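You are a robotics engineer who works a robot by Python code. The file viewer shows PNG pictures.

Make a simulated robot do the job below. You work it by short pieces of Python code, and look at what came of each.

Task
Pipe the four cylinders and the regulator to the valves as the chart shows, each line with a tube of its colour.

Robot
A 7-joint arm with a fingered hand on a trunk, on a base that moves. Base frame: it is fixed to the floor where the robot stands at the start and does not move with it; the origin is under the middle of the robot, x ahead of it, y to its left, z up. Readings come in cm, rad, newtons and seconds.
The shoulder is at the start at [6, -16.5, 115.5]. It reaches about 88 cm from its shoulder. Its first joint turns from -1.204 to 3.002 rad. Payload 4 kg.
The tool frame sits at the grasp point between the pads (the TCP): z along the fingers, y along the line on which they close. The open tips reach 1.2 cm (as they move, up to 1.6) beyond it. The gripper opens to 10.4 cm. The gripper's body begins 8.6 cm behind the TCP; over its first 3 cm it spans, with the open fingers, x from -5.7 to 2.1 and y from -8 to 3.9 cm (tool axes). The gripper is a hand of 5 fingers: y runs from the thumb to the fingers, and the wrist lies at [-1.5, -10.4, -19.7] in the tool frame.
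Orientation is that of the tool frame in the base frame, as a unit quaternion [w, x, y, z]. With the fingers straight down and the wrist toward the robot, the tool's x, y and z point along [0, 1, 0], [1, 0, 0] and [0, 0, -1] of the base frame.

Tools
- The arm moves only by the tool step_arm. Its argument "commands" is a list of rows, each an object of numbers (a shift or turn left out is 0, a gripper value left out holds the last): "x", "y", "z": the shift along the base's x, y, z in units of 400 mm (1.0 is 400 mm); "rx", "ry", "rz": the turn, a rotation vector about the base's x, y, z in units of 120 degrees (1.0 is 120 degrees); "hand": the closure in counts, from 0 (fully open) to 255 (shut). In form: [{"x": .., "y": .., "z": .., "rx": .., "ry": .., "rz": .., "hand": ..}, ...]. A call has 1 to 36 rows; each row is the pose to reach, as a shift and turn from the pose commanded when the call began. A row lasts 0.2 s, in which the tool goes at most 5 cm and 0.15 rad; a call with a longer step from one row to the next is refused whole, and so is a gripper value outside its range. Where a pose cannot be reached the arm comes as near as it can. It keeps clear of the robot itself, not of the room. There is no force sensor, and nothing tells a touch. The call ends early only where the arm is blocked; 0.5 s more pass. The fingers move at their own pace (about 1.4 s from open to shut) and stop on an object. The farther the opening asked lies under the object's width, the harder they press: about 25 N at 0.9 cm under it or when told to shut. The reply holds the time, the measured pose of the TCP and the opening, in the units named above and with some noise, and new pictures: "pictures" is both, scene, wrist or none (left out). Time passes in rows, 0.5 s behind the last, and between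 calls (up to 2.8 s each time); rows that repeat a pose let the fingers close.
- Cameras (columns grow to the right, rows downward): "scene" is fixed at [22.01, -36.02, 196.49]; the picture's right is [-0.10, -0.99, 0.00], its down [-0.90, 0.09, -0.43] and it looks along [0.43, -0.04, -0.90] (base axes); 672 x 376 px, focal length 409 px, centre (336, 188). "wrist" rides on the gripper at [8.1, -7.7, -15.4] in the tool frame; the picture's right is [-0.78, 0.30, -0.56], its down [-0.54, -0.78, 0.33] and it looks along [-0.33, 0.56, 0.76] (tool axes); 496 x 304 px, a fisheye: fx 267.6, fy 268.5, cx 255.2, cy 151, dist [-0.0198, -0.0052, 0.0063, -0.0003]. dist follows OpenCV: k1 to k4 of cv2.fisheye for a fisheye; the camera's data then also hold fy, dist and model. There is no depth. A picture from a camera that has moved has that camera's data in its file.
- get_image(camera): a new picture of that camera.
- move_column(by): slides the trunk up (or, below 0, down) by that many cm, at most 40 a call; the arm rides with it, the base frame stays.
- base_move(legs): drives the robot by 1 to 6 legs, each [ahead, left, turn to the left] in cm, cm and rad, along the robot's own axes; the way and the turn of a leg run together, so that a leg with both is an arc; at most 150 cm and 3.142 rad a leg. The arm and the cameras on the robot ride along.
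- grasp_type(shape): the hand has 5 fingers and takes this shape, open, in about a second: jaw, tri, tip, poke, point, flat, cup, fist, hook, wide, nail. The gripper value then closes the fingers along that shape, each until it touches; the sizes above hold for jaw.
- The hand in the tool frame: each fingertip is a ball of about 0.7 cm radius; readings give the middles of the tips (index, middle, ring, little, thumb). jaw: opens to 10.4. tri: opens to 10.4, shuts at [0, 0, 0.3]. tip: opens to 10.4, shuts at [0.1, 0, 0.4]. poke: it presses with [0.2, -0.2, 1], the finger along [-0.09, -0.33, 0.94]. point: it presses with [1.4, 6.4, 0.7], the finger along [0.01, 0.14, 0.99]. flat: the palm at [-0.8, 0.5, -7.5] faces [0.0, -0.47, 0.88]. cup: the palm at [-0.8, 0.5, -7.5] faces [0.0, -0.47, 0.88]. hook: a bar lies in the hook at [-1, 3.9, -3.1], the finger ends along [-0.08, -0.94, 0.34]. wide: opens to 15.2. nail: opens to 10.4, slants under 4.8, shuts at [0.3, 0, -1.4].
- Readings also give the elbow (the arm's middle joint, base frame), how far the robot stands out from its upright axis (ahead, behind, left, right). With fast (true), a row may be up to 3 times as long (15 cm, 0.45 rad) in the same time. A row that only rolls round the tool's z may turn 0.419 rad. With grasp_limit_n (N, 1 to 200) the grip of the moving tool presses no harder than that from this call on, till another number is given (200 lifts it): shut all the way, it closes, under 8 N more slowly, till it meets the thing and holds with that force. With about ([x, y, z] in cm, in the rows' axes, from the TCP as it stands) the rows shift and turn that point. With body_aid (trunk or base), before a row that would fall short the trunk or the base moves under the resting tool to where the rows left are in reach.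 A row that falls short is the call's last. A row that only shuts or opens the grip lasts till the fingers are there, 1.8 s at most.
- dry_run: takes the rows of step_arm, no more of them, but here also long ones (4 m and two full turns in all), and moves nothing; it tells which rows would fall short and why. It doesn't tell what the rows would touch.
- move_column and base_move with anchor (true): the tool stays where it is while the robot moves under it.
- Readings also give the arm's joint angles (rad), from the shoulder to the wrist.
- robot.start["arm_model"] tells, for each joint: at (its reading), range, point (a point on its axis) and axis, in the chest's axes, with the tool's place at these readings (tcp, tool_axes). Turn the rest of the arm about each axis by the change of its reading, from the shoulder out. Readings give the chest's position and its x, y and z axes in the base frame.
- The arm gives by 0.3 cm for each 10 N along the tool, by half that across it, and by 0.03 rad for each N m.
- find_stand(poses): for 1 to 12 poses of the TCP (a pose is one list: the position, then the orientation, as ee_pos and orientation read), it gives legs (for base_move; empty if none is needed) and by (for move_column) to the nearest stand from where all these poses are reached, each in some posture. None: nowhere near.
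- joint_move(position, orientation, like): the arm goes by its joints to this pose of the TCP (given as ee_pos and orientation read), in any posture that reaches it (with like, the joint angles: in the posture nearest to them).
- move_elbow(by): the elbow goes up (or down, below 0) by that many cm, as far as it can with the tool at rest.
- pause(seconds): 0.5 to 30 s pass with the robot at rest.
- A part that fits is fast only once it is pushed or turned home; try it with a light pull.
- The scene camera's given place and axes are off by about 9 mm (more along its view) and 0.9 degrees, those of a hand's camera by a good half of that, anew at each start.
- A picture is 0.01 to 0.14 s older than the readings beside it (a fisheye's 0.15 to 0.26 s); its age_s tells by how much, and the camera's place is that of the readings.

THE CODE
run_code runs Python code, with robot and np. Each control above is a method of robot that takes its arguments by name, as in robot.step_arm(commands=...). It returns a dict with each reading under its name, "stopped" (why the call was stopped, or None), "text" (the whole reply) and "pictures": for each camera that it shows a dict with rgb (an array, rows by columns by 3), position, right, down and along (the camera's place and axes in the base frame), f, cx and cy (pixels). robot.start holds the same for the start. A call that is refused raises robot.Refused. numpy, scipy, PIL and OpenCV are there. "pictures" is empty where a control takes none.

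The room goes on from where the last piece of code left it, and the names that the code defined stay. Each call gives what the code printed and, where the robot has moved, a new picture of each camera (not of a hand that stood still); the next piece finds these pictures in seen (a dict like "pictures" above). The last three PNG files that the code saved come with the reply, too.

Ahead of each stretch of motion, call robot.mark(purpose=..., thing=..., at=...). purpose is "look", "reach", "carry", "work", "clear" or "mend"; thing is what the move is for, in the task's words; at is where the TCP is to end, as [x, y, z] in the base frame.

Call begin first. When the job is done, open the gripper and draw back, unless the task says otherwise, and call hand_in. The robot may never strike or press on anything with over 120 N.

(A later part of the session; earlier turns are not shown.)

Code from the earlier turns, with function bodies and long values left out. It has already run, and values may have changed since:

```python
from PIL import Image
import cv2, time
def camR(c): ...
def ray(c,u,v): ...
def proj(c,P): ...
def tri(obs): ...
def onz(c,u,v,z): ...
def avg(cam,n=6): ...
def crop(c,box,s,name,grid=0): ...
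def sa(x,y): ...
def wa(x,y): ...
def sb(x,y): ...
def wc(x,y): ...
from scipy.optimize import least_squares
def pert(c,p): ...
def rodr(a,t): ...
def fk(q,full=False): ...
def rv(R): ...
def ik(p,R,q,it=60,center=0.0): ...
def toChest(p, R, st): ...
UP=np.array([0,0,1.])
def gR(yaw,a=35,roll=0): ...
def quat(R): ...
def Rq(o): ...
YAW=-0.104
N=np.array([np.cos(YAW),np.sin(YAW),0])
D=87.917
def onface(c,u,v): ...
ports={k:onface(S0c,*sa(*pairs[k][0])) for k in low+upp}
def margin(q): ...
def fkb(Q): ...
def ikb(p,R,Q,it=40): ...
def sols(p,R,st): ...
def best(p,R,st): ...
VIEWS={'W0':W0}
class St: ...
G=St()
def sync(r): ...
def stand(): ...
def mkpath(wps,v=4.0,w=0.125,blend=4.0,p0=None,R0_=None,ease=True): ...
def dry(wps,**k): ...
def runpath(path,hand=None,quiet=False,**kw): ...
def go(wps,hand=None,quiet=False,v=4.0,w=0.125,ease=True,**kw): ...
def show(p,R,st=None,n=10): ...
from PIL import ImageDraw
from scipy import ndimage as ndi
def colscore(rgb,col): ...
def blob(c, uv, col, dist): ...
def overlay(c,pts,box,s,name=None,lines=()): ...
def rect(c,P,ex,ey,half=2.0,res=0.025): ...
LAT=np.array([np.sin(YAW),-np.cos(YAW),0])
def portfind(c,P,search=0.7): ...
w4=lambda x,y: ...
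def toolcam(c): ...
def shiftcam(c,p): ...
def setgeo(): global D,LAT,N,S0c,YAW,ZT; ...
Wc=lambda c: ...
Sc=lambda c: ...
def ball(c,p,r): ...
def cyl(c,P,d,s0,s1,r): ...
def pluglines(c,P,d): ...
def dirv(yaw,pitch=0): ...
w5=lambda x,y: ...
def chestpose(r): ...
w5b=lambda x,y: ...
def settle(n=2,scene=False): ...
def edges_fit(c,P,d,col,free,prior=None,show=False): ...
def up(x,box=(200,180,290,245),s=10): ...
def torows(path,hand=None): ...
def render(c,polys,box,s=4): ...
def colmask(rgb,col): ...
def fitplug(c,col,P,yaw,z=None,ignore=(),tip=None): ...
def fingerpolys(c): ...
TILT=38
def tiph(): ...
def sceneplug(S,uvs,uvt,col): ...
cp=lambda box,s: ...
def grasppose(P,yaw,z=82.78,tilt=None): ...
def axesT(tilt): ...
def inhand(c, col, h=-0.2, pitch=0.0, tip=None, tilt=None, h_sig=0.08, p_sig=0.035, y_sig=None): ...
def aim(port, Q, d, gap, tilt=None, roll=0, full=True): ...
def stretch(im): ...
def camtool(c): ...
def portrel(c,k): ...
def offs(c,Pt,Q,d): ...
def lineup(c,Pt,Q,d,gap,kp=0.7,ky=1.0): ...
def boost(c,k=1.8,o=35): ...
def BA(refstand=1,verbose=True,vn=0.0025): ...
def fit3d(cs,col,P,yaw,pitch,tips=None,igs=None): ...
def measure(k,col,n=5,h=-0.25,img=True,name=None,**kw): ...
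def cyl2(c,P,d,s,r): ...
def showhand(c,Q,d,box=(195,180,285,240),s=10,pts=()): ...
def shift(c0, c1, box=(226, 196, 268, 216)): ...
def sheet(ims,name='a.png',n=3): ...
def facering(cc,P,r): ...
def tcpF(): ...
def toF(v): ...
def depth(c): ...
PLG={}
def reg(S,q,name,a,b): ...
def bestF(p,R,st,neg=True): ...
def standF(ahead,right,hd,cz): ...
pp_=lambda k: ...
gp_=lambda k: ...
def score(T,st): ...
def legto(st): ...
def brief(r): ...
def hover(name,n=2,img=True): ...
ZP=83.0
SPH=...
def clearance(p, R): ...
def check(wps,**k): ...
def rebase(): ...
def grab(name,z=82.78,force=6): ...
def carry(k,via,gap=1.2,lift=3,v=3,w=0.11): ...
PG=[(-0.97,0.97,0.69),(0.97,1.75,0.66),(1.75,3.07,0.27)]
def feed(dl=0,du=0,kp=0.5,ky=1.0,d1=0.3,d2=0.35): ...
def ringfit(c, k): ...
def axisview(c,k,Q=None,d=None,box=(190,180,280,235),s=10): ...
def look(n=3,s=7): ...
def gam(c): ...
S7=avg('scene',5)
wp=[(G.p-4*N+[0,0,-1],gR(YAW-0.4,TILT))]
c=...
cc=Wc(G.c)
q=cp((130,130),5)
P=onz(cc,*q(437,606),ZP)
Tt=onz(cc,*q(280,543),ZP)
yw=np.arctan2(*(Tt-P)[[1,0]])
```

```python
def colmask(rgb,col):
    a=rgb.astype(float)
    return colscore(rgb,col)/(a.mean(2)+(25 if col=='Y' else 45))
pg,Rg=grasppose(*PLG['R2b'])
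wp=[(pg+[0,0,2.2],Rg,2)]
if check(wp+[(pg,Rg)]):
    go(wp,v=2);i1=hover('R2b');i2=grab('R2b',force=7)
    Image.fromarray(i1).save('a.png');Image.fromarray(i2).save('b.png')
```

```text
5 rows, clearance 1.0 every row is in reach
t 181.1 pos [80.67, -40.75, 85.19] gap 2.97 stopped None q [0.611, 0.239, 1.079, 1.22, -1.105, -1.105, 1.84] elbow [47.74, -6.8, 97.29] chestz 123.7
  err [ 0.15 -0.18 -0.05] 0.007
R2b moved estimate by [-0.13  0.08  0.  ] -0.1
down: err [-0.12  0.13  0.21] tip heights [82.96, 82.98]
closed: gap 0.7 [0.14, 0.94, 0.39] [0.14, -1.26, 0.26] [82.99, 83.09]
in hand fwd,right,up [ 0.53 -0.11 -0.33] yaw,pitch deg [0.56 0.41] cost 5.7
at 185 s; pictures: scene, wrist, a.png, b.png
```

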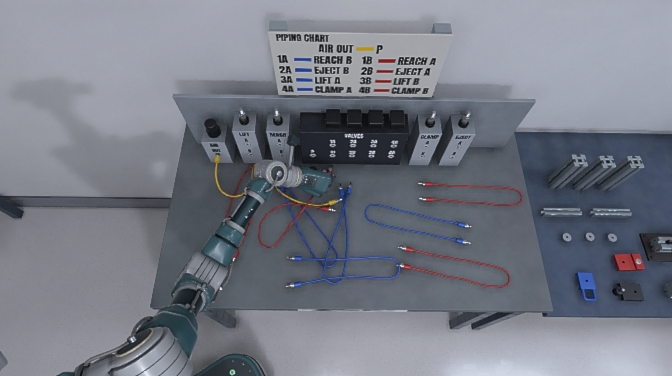

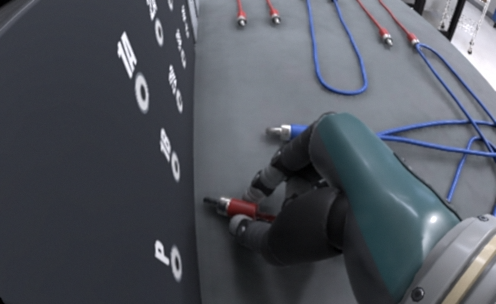

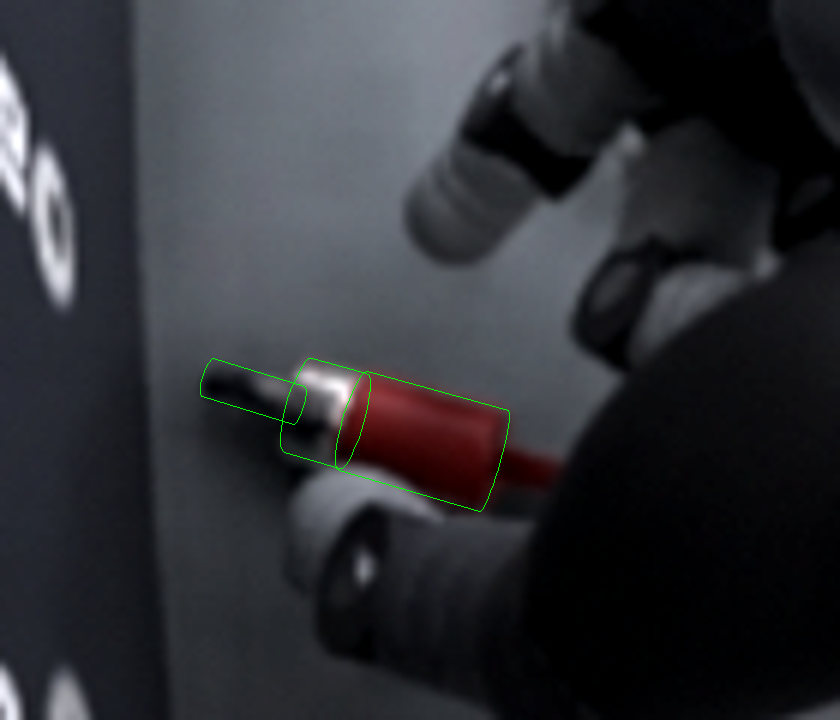

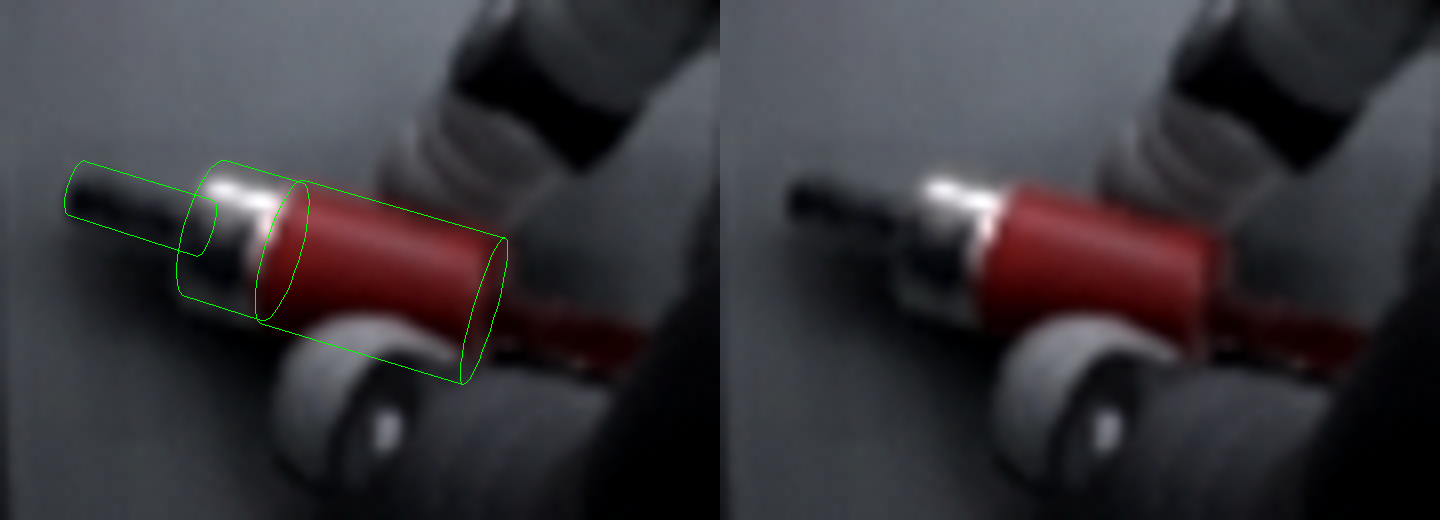

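```python
def inhand(c,col,h=-0.33,pitch=0.,tip=None,tilt=None,h_sig=0.01,p_sig=0.002,x0=None,quiet=False):
    tc=Wc(toolcam(c));dT,yT,uT=axesT(tilt or TILT);ft=np.array(G.r['fingertips'])
    box=np.array([195,180,285,240]);sc=colmask(c['rgb'][box[1]:box[3],box[0]:box[2]],col)
    bg=np.median(sc);sc=(sc-bg)/(np.percentile(sc,96.5)-bg);sc=np.clip((sc-0.08)/0.72,0,1)
    ig=[cv2.convexHull(np.r_[ball(tc,ft[4],.92),ball(tc,ft[4]+[0,-1.5,-1.5],1.2)].astype(np.float32))[:,0],ball(tc,ft[0],.8),np.array([[271,180],[290,180],[290,245],[262,245]],float)]
    wgt=1-np.clip(2*render(tc,ig,box),0,1)
    def pose(x): return x[0]*dT+x[1]*yT+h*uT,np.cos(pitch)*(np.cos(x[2])*dT+np.sin(x[2])*yT)+np.sin(pitch)*uT
    def res(x):
        Q,d=pose(x);m=render(tc,[cyl(tc,Q,d,*PG[0]),cyl(tc,Q,d,-2.3,-0.9,0.23)],box)
        r=np.r_[((m-sc)*wgt).ravel(),x[2]/0.2]
        if tip is not None:r=np.r_[r,3*(proj(tc,Q+PG[2][1]*d)-tip)]
        return r
    best=None
    for x0 in ([0.25,-0.2,0.0],[0.45,-0.1,0.06],[0.1,-0.35,-0.06]):
        x0=np.array(x0);o=least_squares(lambda u:res(x0+u-1),np.ones(3),diff_step=0.015,max_nfev=30)
        if best is None or o.cost<best[0]:best=(o.cost,x0+o.x-1)
    x=best[1];Q,d=pose(x)
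    if not quiet:print('in hand fwd,right',x[:2],'yaw',np.degrees(x[2]).round(1),'(up',h,'pitch',round(np.degrees(pitch),1),') cost',round(best[0],1))
    return Q,d
def measure(k,col,n=4,h=-0.33,pitch=0.05,img=True,name=None,fresh=True,**kw):
    if fresh:G.c=settle(n)
    c=G.c
    print('gap',G.r['finger_gap'],'tips',G.r['fingertips'][0],G.r['fingertips'][4],'tcp err',np.array([N,LAT,UP])@(np.array(G.r['ee_pos'])-G.p))
    G.Q,G.d=inhand(c,col,h=h,pitch=pitch,**kw);G.Pt,uv=portrel(c,k);offs(c,G.Pt,G.Q,G.d)
    im=showhand(gam(c),G.Q,G.d,(178,180,273,235),9,[uv])
    if img:Image.fromarray(im).save('a.png')
    return im
def carry(k,via,gap=1.2,lift=3,v=3,w=0.11,direct=False):
    G.k=k;Q,d=inhand(G.c,G.col,pitch=0.05,quiet=True);pp,Rp=aim(ports[k],Q,d,gap)
    wp=([(G.p+[0,0,lift],G.R,1.3)] if lift else [])+via+([] if direct else [(pp-2.5*N+[0,0,0.8],Rp,v)])+[(pp,Rp,1.2)]
    if not check(wp+[(pp+(gap+1.4)*N,Rp)],v=v,w=w):return False
    if not go(wp,v=v,w=w):return False
    return measure(k,G.col) is not None
robot.mark(purpose="carry",thing="red tube, first end, to port 1B",at=(ports['1B']-2*N).tolist())
carry('1B',[(G.p-0.9*N+[0,0,2.2],G.R,1.2)],lift=0.6,direct=True)
```

```text
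9 rows, clearance 1.2 every row is in reach
t 187.6 pos [79.54, -41.74, 87.97] gap 0.72 stopped None q [0.456, 0.269, 1.11, 1.473, -0.565, -1.072, 1.176] elbow [44.22, -9.79, 95.11] chestz 123.48
  err [0.09 0.1  0.  ] 0.009
gap 0.72 tips [0.09, 1.11, 0.39] [0.07, -1.29, 0.29] tcp err [ 0.06 -0.06  0.  ]
in hand fwd,right [ 0.47 -0.12] yaw 6.2 (up -0.33 pitch 2.9 ) cost 15.1
port 1B score 44 px off [-0.19 -1.58]
tip->port: ahead,right,up [ 1.35 -0.27 -0.05]  axis yaw(right),pitch deg [ 6.35 -0.21]
at 190 s; pictures: scene, wrist, a.png
```

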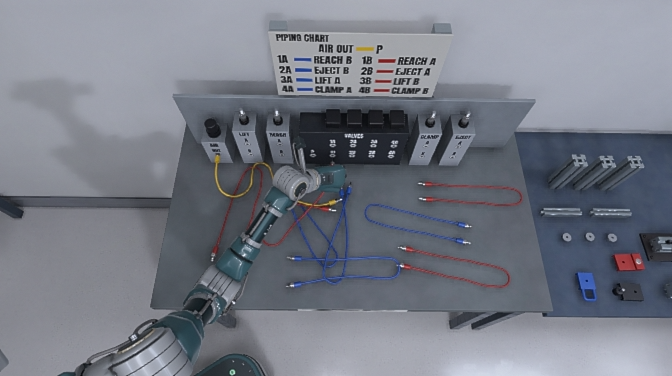

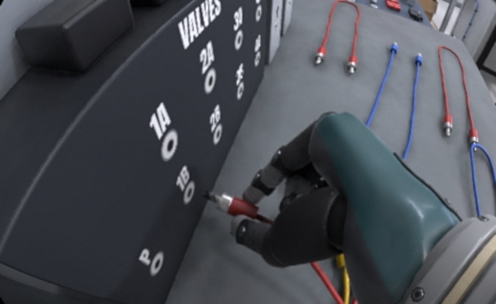

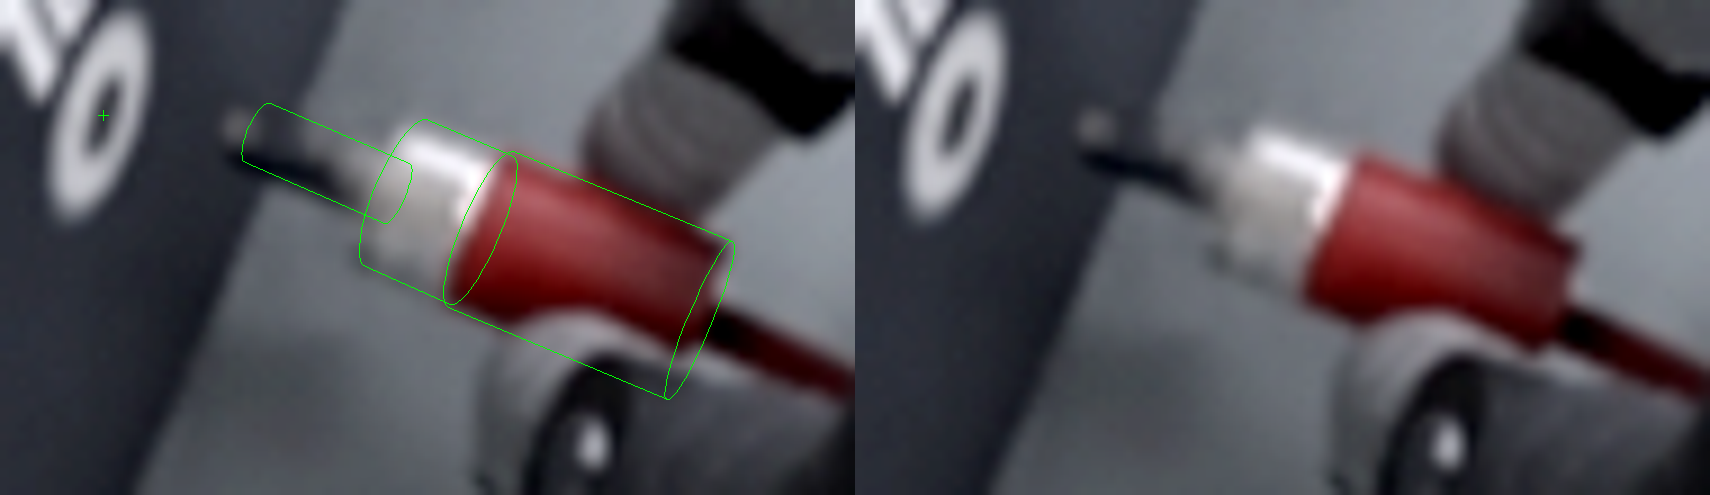

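```python
def pscan(c,col,ps=(-6,-3,0,3,6,9,12,15,18),h=-0.33):
    import io,contextlib
    out=[]
    for p in ps:
        b=io.StringIO()
        with contextlib.redirect_stdout(b):Q,d=inhand(c,col,h=h,pitch=np.radians(p))
        out.append((p,float(b.getvalue().split('cost')[1]),Q,d))
    print('pitch:cost',[(p,cst) for p,cst,_,_ in out]);return out
o1=pscan(G.c,'R');o0=pscan(G.c0,'R')
def pview(c,outs,ps,box=(195,180,270,228),s=8):
    tc=Wc(toolcam(c))|{'rgb':gam(c)['rgb']};ims=[np.array(crop(tc,box,s,None))]
    for p,_,Q,d in outs:
        if p in ps:
            im=overlay(tc,[],box,s,None,pluglines(tc,Q,d));ImageDraw.Draw(im).text((5,5),str(p),fill=(255,255,0));ims.append(np.array(im))
    return ims
sheet(pview(G.c,o1,(9,15))+pview(G.c0,o0,(0,3)))
```

```text
pitch:cost [(-6, 20.2), (-3, 18.8), (0, 17.0), (3, 15.1), (6, 13.1), (9, 11.5), (12, 10.6), (15, 10.5), (18, 11.1)]
pitch:cost [(-6, 8.1), (-3, 7.3), (0, 6.7), (3, 6.3), (6, 6.4), (9, 7.1), (12, 7.5), (15, 7.3), (18, 6.9)]
at 190 s; pictures: a.png
```

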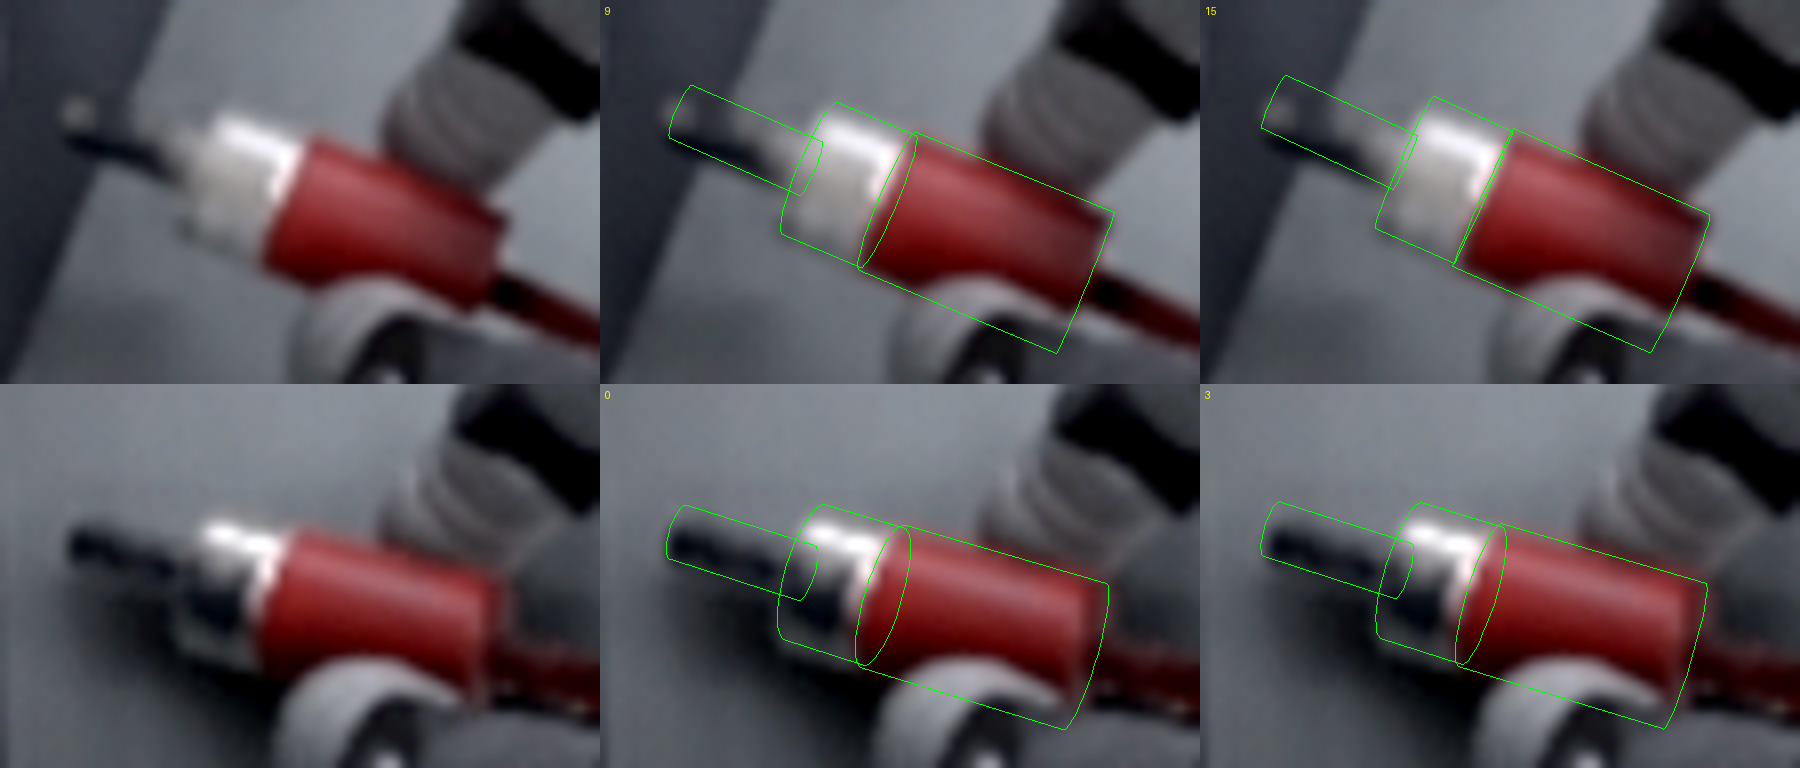

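```python
HH=-0.52
def setpose(pitch,tip=None):
    G.pitch=np.radians(pitch);G.Q,G.d=inhand(G.c,G.col,h=HH,pitch=G.pitch,tip=tip);G.Pt,uv=portrel(G.c,G.k);offs(G.c,G.Pt,G.Q,G.d)
    return showhand(gam(G.c),G.Q,G.d,(178,180,273,235),9,[uv])
def depthnow(s): return round(tcpF()[0]+(camtool(G.c)@G.Q)@N+3.07-s[0]/14,2)
def feed(dl=0,du=0,ky=0.8,d1=0.28,d2=0.45):
    robot.mark(purpose="work",thing=f"tube end into port {G.k}",at=(ports[G.k]-1.9*N).tolist())
    c0=G.c0=G.c;p1,R1=lineup(G.c,G.Pt,G.Q,G.d,0.35,kp=0,ky=ky);p1=p1+dl*LAT+du*UP
    rise=3.07*(camtool(G.c)@G.d)[2]
    go([(p1,R1,0.6),(p1+(0.35+d1)*N,R1,0.25)],w=0.04,quiet=True)
    ims=[look()];s=shift(c0,G.c);print(' shift',s,tcpF(),'depth',depthnow(s))
    ok=s[0]<1.6 and abs(s[1])<1.5 and abs(s[2])<7
    if ok and d2:
        go([(G.p+(d2-d1)*N+rise*UP,G.R)],v=0.25,quiet=True,ease=False);ims.append(look());s=shift(c0,G.c);print(' shift',s,tcpF(),'depth',depthnow(s))
    return ok,ims
im=setpose(11,tip=cp((195,180),8)(72,120));Image.fromarray(im).save('b.png')
ok,ims=feed();sheet(ims)
```

```text
in hand fwd,right [ 0.58 -0.06] yaw 1.8 (up -0.52 pitch 11.0 ) cost 11.0
port 1B score 44 px off [-0.19 -1.58]
tip->port: ahead,right,up [ 1.26 -0.1  -0.28]  axis yaw(right),pitch deg [1.92 7.86]
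tip->port: ahead,right,up [ 1.26 -0.1  -0.28]  axis yaw(right),pitch deg [1.92 7.86]
gap 0.78 tips [0.09, 1.11, 0.39] [0.07, -1.29, 0.29] tcp err [-0.06 -0.04  0.11]
 shift [ 0.01  0.65 -0.38] [-3.3   0.07  0.18] depth 0.32
gap 0.75 tips [0.16, 1.01, 0.37] [0.07, -1.29, 0.29] tcp err [-0.07  0.08  0.08]
 shift [ 0.58  1.23 -3.47] [-3.14  0.19  0.57] depth 0.44
at 194 s; pictures: scene, wrist, b.png, a.png
```

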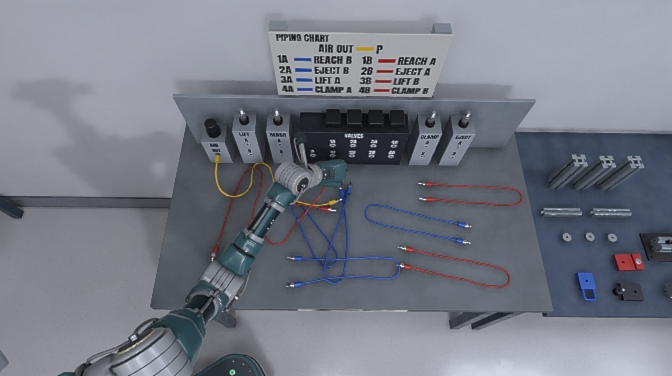

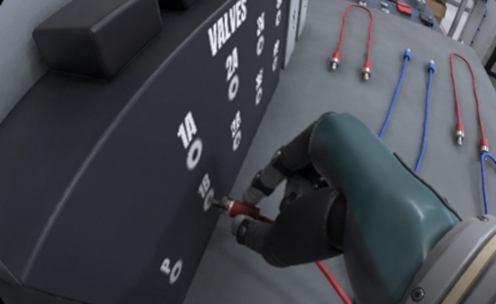

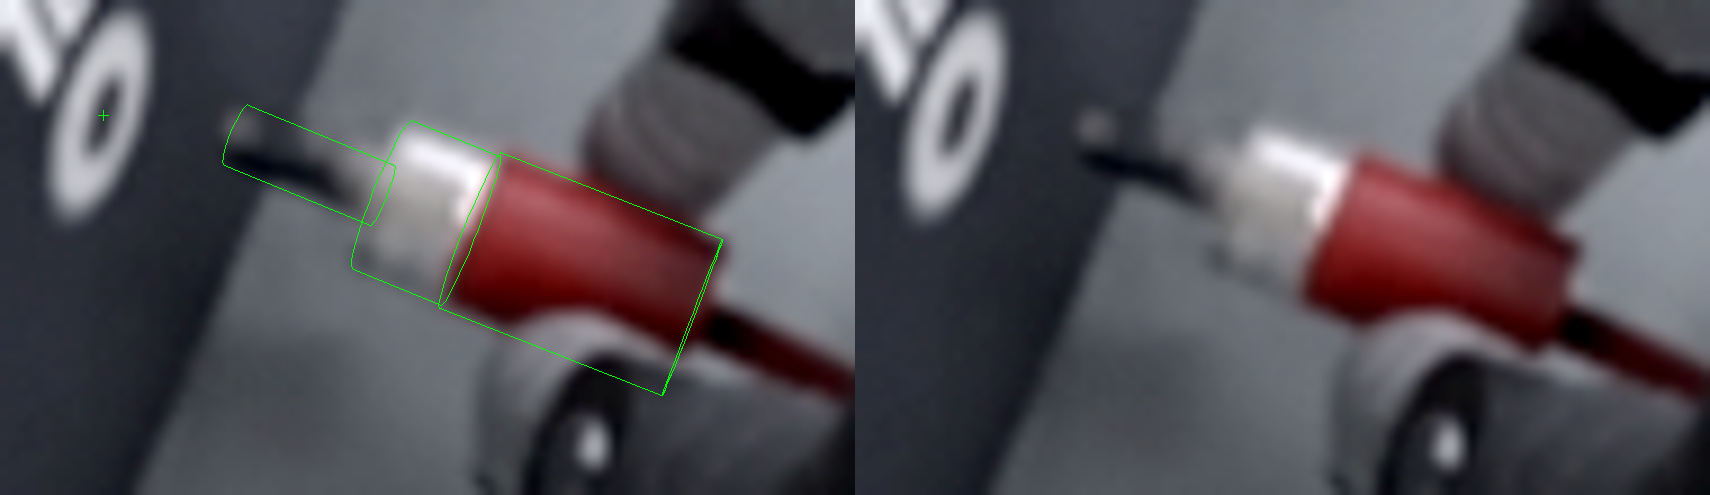

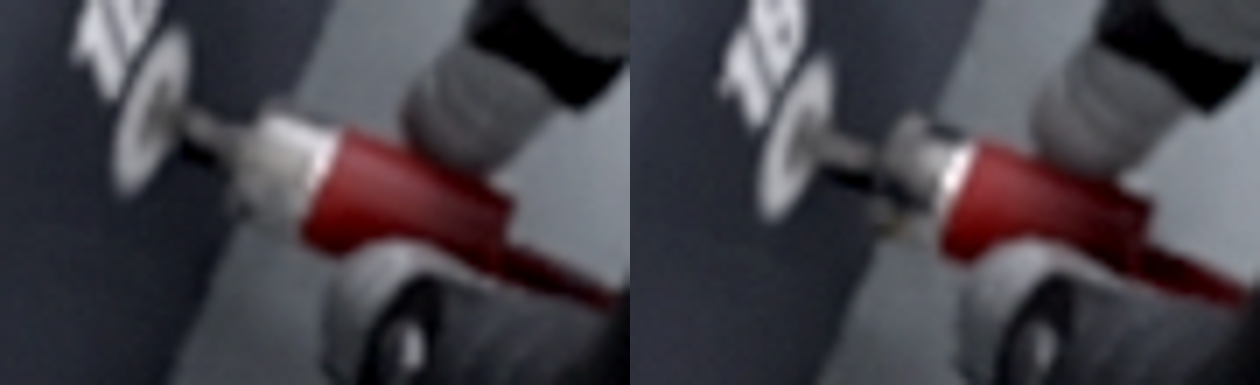

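```python
ims=[]
for i in range(3):
    go([(G.p+0.22*N,G.R)],v=0.25,quiet=True,ease=False,grasp_limit_n=8);ims.append(look());s=shift(G.c0,G.c);dp=depthnow(s);print(' shift',s,tcpF(),'depth',dp)
    if s[0]>2.6 or dp>0.8 or abs(s[1])>2.5:break
sheet(ims)
```

```text
gap 0.0 tips [0.25, 0.41, 0.44] [0.07, -0.63, 0.29] tcp err [ 0.06 -0.03  0.06]
 shift [9. 9. 9.] [-2.79  0.08  0.55] depth 0.19
at 195 s; pictures: scene, wrist, a.png
```

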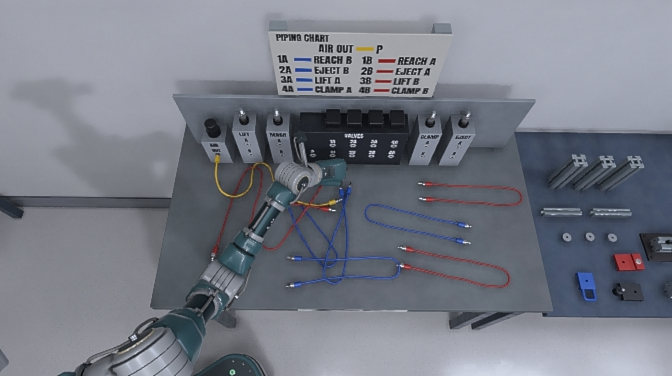

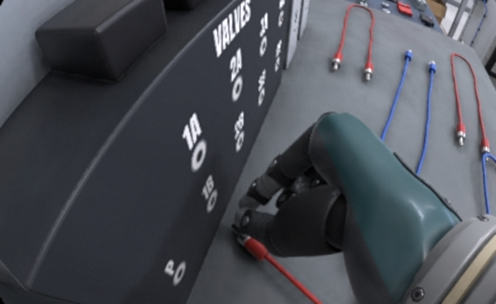

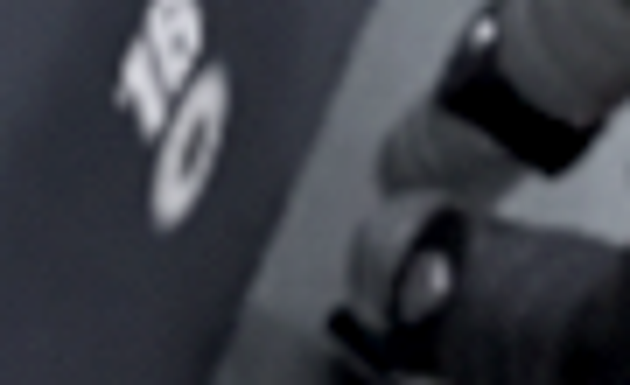

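```python
ims=[]
for vn,k in [('W10','P'),('W10','1B'),('W16','P'),('W19','AIR'),('W19','LB'),('W23','P'),('W23','AIR')]:
    c=Wc(VIEWS[vn]);uv,sc,dd=portfind(c,ports[k],0.5);P=ports[k]+dd[0]*LAT-dd[1]*UP
    zs=np.arange(1.5,-7,-0.02);xs=np.arange(-1.5,1.5,0.02);X,Z=np.meshgrid(xs,zs)
    u=proj(c,P+X[...,None]*LAT+Z[...,None]*UP).astype(np.float32);im=cv2.remap(c['rgb'],u[...,0],u[...,1],cv2.INTER_CUBIC);ims.append(im)
    pr=ndi.gaussian_filter1d(im.astype(float).mean(2)[:,10:70].mean(1),3);g=np.abs(np.gradient(pr));m=(zs<-4.3)&(zs>-6.5);print(vn,k,'port above the foot of the block',-zs[m][g[m].argmax()].round(2))
Image.fromarray(np.hstack(ims)).save('a.png')
c=G.c;cc=Wc(c);overlay(gam(cc),[],(200,180,320,300),7,'b.png')
```

```text
W10 P port above the foot of the block 5.24
W10 1B port above the foot of the block 5.2
W16 P port above the foot of the block 5.2
W19 AIR port above the foot of the block 5.3
W19 LB port above the foot of the block 5.3
W23 P port above the foot of the block 5.3
W23 AIR port above the foot of the block 5.34
at 195 s; pictures: a.png, b.png
```

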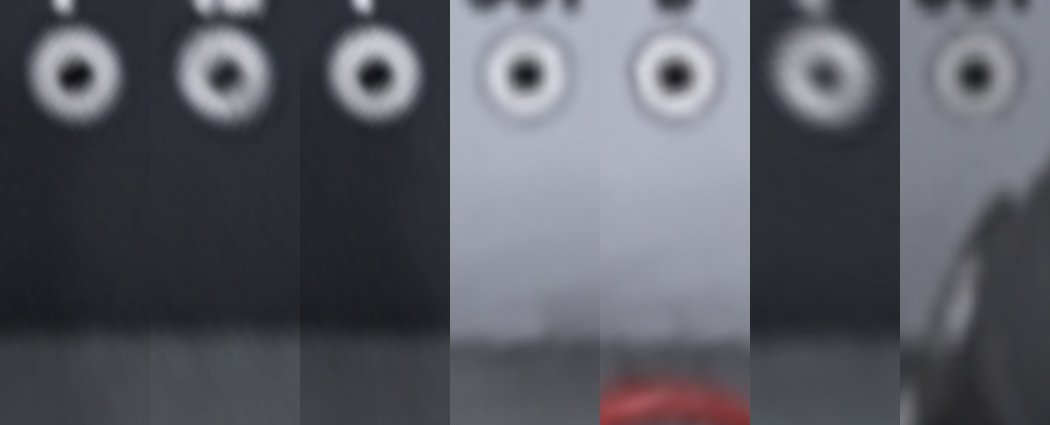

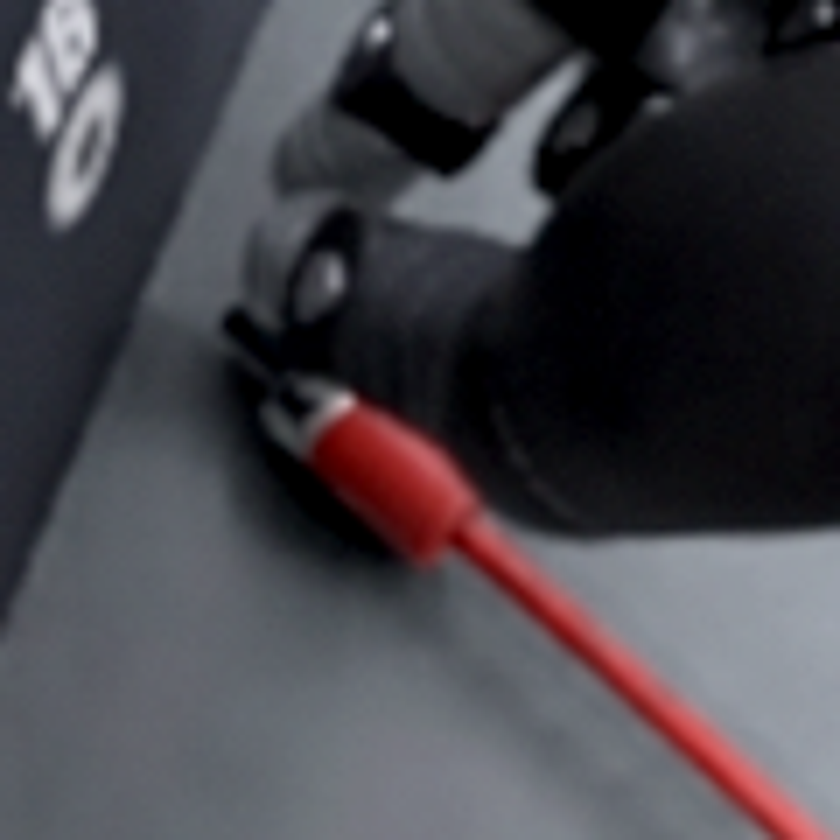

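```python
q=cp((200,180),7);P=onz(cc,*q(392,482),ZP);Tt=onz(cc,*q(226,316),ZP);yw=np.arctan2(*(Tt-P)[[1,0]]);print(P,np.degrees(yw),np.linalg.norm(Tt-P),D-P@N)
PLG['R2b']=(P,yw);TP=45;TILT=36
pg,Rg=grasppose(P,yw,tilt=TP)
robot.mark(purpose="mend",thing="red plug that fell from port 1B",at=pg.tolist())
def grab(name,z=82.78,force=8,rock=True):
    pg,Rg=grasppose(*PLG[name],z=z,tilt=TP)
    go([(pg,Rg)],v=1.0,quiet=True);print('down: err',np.array(G.r['ee_pos'])-G.p,'tip heights',tiph())
    G.r=robot.step_arm(commands=torows([(G.p,G.R)]*2,[255]*2),grasp_limit_n=force)
    c=settle(2);print('closed: gap',G.r['finger_gap'],G.r['fingertips'][0],G.r['fingertips'][4],tiph());ims=[np.array(crop(gam(c),(195,175,285,240),9,None))];G.cA=c
    if rock:
        p2,R2=grasppose(*PLG[name],z=z,tilt=TILT);go([(p2,R2)],w=0.06,quiet=True,ease=False)
        c=settle(2);print('rocked: gap',G.r['finger_gap'],G.r['fingertips'][0],G.r['fingertips'][4],tiph(),shift(G.cA,c));ims.append(np.array(crop(gam(c),(195,175,285,240),9,None)))
    G.c=G.c0=c;G.Q,G.d=inhand(c,G.col,h=HH)
    return np.hstack(ims)
wp=[(pg+[0,0,2.2],Rg,2)]
if check(wp+[(pg,Rg)]):
    go(wp,v=2,hand=182);i1=hover('R2b');i2=grab('R2b')
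    Image.fromarray(i1).save('a.png');Image.fromarray(i2).save('b.png')
```

```text
[ 80.46 -40.61  83.  ] -32.62014189101957 3.073020768300851 3.8998273283954603
7 rows, clearance 1.9 every row is in reach
t 196.6 pos [80.21, -40.44, 85.18] gap 3.04 stopped None q [0.578, 0.182, 1.091, 1.258, -1.182, -1.016, 1.981] elbow [46.36, -5.23, 96.26] chestz 123.48
  err [ 0.03  0.11 -0.03] 0.008
R2b moved estimate by [-0.12 -0.11  0.  ] 2.0
down: err [0.   0.02 0.05] tip heights [82.78, 82.92]
closed: gap 0.6 [0.11, 1.02, 0.38] [0.11, -1.31, 0.22] [82.84, 82.95]
rocked: gap 0.61 [0.11, 1.02, 0.38] [0.1, -1.29, 0.29] [83.02, 83.08] [ 0.41 -0.16  2.5 ]
in hand fwd,right [ 0.43 -0.08] yaw 0.3 (up -0.52 pitch 0.0 ) cost 3.3
at 202 s; pictures: scene, wrist, a.png, b.png
```

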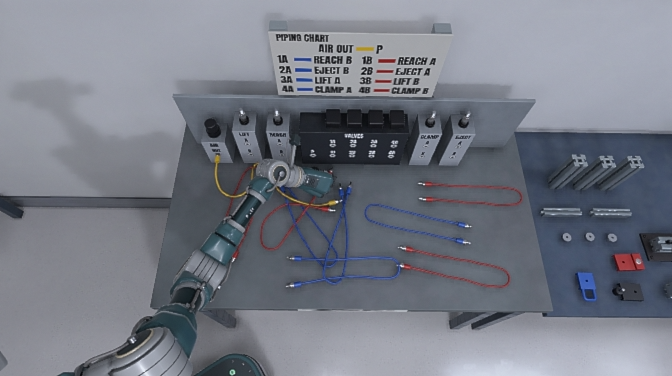

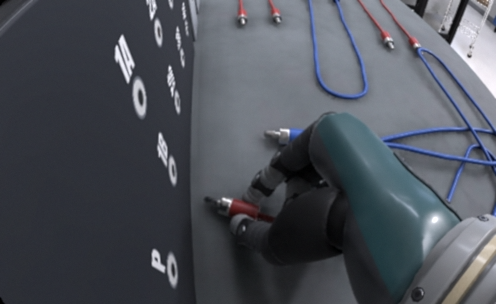

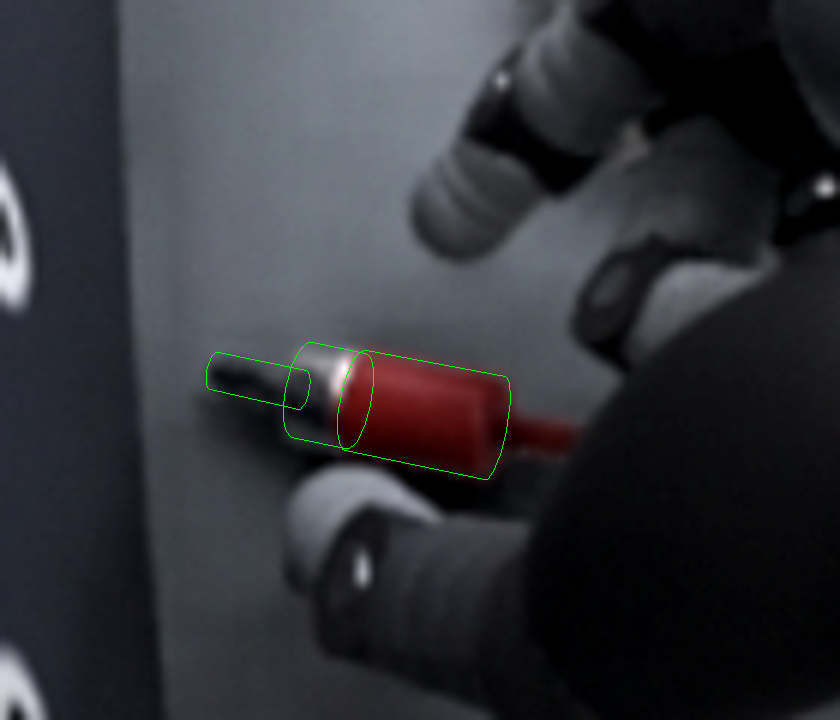

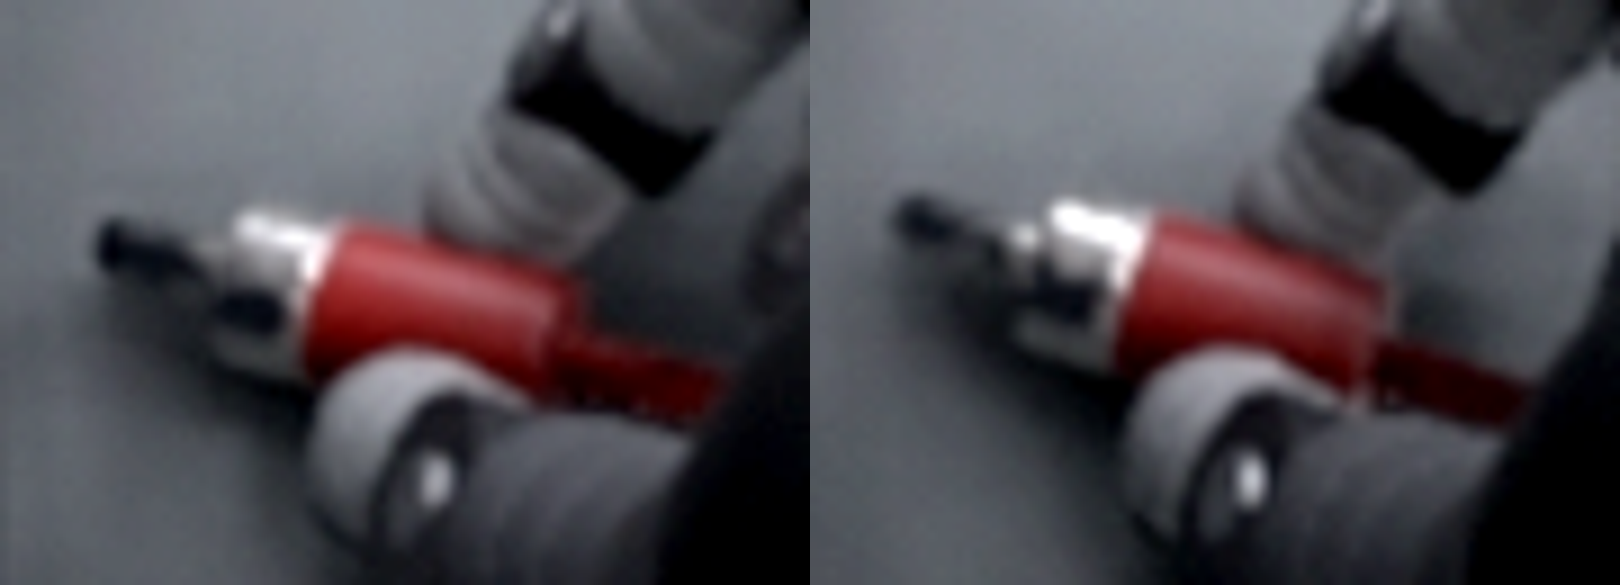

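```python
def measure(k,col,n=4,**kw):
    G.c=c=settle(n);print('gap',G.r['finger_gap'],'tips',G.r['fingertips'][0],G.r['fingertips'][4],'tcp err',np.array([N,LAT,UP])@(np.array(G.r['ee_pos'])-G.p))
    G.scan=o=pscan(c,col,(-3,0,3,6,9,12,15,18),h=HH);cs=np.array([a[1] for a in o]);G.pbest=o[cs.argmin()][0]
    im=setpose(max(G.pbest-2,-3));Image.fromarray(im).save('a.png');return im
def carry(k,via,gap=1.2,lift=3,v=3,w=0.11,direct=False):
    G.k=k;Q,d=inhand(G.c,G.col,h=HH,pitch=0.1,quiet=True);R_=gR(YAW,TILT);pp,Rp=aim(ports[k],Q,d,gap,full=False)
    wp=([(G.p+[0,0,lift],G.R,1.3)] if lift else [])+via+([] if direct else [(pp-2.5*N+[0,0,0.8],Rp,v)])+[(pp,Rp,1.2)]
    if not check(wp+[(pp+(gap+1.4)*N,Rp)],v=v,w=w):return False
    if not go(wp,v=v,w=w):return False
    return measure(k,G.col) is not None
robot.mark(purpose="carry",thing="red tube, first end, to port 1B",at=(ports['1B']-2*N).tolist())
carry('1B',[(G.p-0.9*N+[0,0,2.2],G.R,1.2)],lift=0.6,direct=True)
```

```text
9 rows, clearance 1.0 every row is in reach
t 204.2 pos [79.45, -41.76, 87.88] gap 0.55 stopped None q [0.489, 0.244, 1.152, 1.48, -0.583, -1.033, 1.14] elbow [44.75, -8.79, 95.31] chestz 123.54
  err [-0.08  0.12  0.06] 0.008
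gap 0.58 tips [0.14, 0.97, 0.53] [0.1, -1.29, 0.29] tcp err [ 0.02 -0.01  0.13]
pitch:cost [(-3, 13.4), (0, 11.7), (3, 10.2), (6, 8.7), (9, 8.2), (12, 8.2), (15, 8.7), (18, 9.8)]
in hand fwd,right [ 0.43 -0.19] yaw 1.7 (up -0.52 pitch 7.0 ) cost 8.4
port 1B score 44 px off [-0.82 -0.65]
tip->port: ahead,right,up [ 1.36 -0.01 -0.1 ]  axis yaw(right),pitch deg [1.95 6.76]
at 206 s; pictures: scene, wrist, a.png
```

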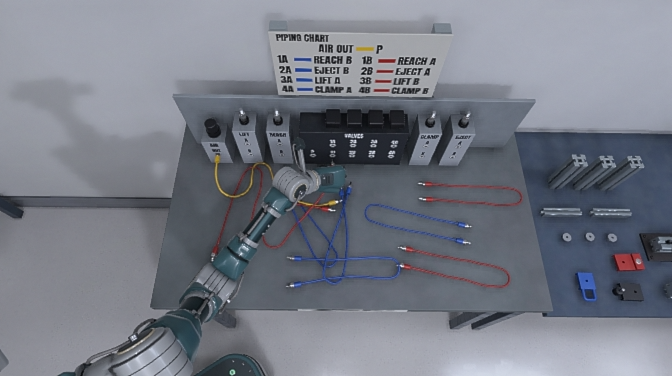

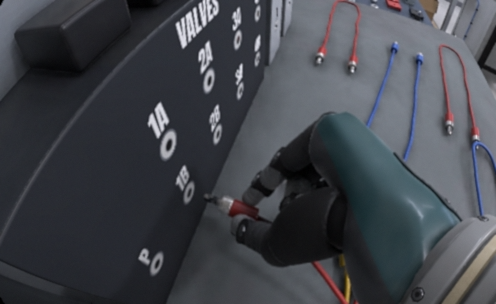

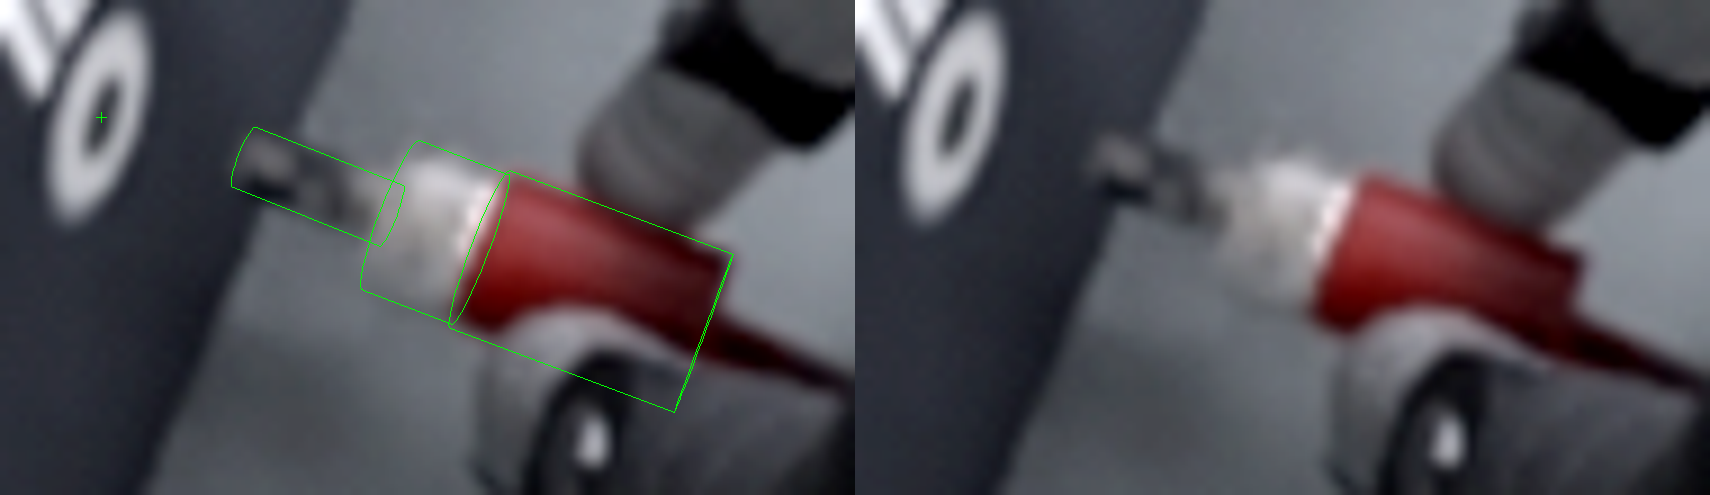

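```python
HIST=[]
def look(n=3,s=7):
    c=settle(n);G.c=c;HIST.append((G.r['t'],c,G.r))
    print('gap',G.r['finger_gap'],'tips',G.r['fingertips'][0],G.r['fingertips'][4],'tcp err',np.array([N,LAT,UP])@(np.array(G.r['ee_pos'])-G.p))
    return np.array(crop(gam(c),(185,180,275,235),s,None))
HIST.append((G.r['t'],G.c,G.r))
HH=-0.56;setpose(7)
def feed(dl=0,du=0,ky=0.8,d1=0.28,d2=0.5,kr=0.85):
    robot.mark(purpose="work",thing=f"tube end into port {G.k}",at=(ports[G.k]-1.9*N).tolist())
    c0=G.c0=G.c;p1,R1=lineup(G.c,G.Pt,G.Q,G.d,0.35,kp=0,ky=ky);p1=p1+dl*LAT+du*UP
    rise=kr*3.07*(camtool(G.c)@G.d)[2]
    go([(p1,R1,0.6),(p1+(0.35+d1)*N,R1,0.25)],w=0.04,quiet=True)
    ims=[look()];s=shift(c0,G.c);print(' shift',s,tcpF(),'depth',depthnow(s))
    ok=s[0]<1.6 and abs(s[1])<1.5 and abs(s[2])<7
    if ok and d2:
        go([(G.p+(d2-d1)*N+rise*UP,G.R)],v=0.25,quiet=True,ease=False);ims.append(look());s=shift(c0,G.c);print(' shift',s,tcpF(),'depth',depthnow(s))
        for i in range(3):
            if s[0]>2.6 or depthnow(s)>0.75 or abs(s[1])>2.0:break
            go([(G.p+0.2*N,G.R)],v=0.25,quiet=True,ease=False);ims.append(look());s=shift(c0,G.c);print(' shift',s,tcpF(),'depth',depthnow(s))
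    return ok,ims
ok,ims=feed();sheet(ims)
```

```text
in hand fwd,right [ 0.44 -0.17] yaw 1.8 (up -0.56 pitch 7.0 ) cost 8.2
port 1B score 44 px off [-0.82 -0.65]
tip->port: ahead,right,up [ 1.35 -0.03 -0.06]  axis yaw(right),pitch deg [2.01 6.76]
tip->port: ahead,right,up [ 1.35 -0.03 -0.06]  axis yaw(right),pitch deg [2.01 6.76]
gap 0.03 tips [0.27, 0.33, 0.42] [0.05, -0.48, 0.37] tcp err [-0.06 -0.08  0.07]
 shift [  9.72 -15.31  56.75] [-3.12  0.13  0.22] depth -0.32
at 209 s; pictures: scene, wrist, a.png
```

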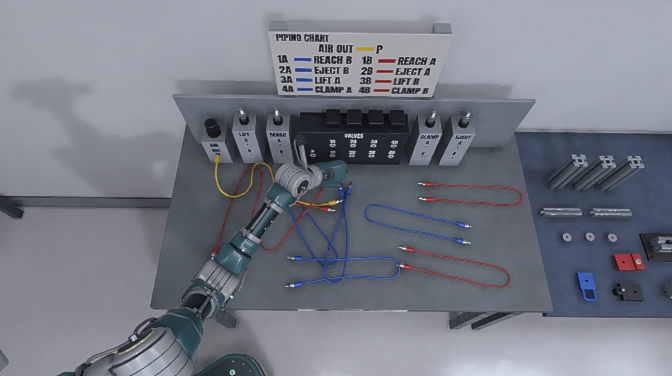

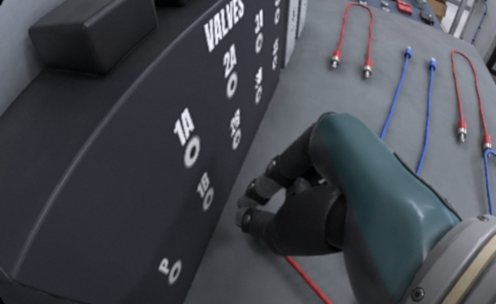

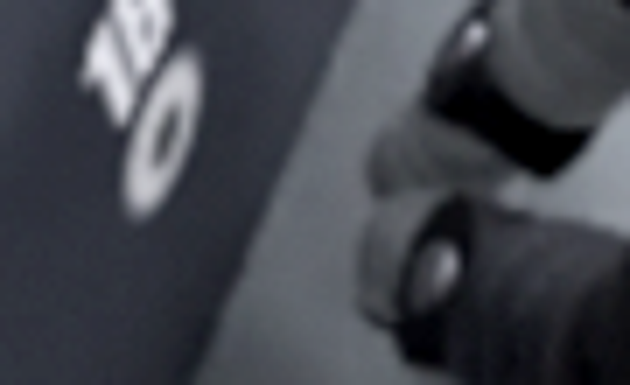

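```python
print(SPH)
S=avg('scene',6);W=avg('wrist',4)
Image.fromarray(S['rgb']).resize((1344,752),Image.LANCZOS).save('a.png')
Image.fromarray(W['rgb']).resize((1488,912),Image.LANCZOS).save('b.png')
```

```text
[([-1.5, -10.4, -19.7], 5.0), ([-1.5, -7.1, -15.3], 4.2), ([8.1, -7.7, -15.4], 2.3), ([4.5, -8, -15.4], 1.5), ([-1.5, -1, -10], 4.0), ([-1.5, 2, -7], 3.6), ([-4, 2, -4.5], 1.5), ([0.5, -3, -7], 2.2), ([0, 0, 0], 1.0)]
at 209 s; pictures: a.png, b.png
```

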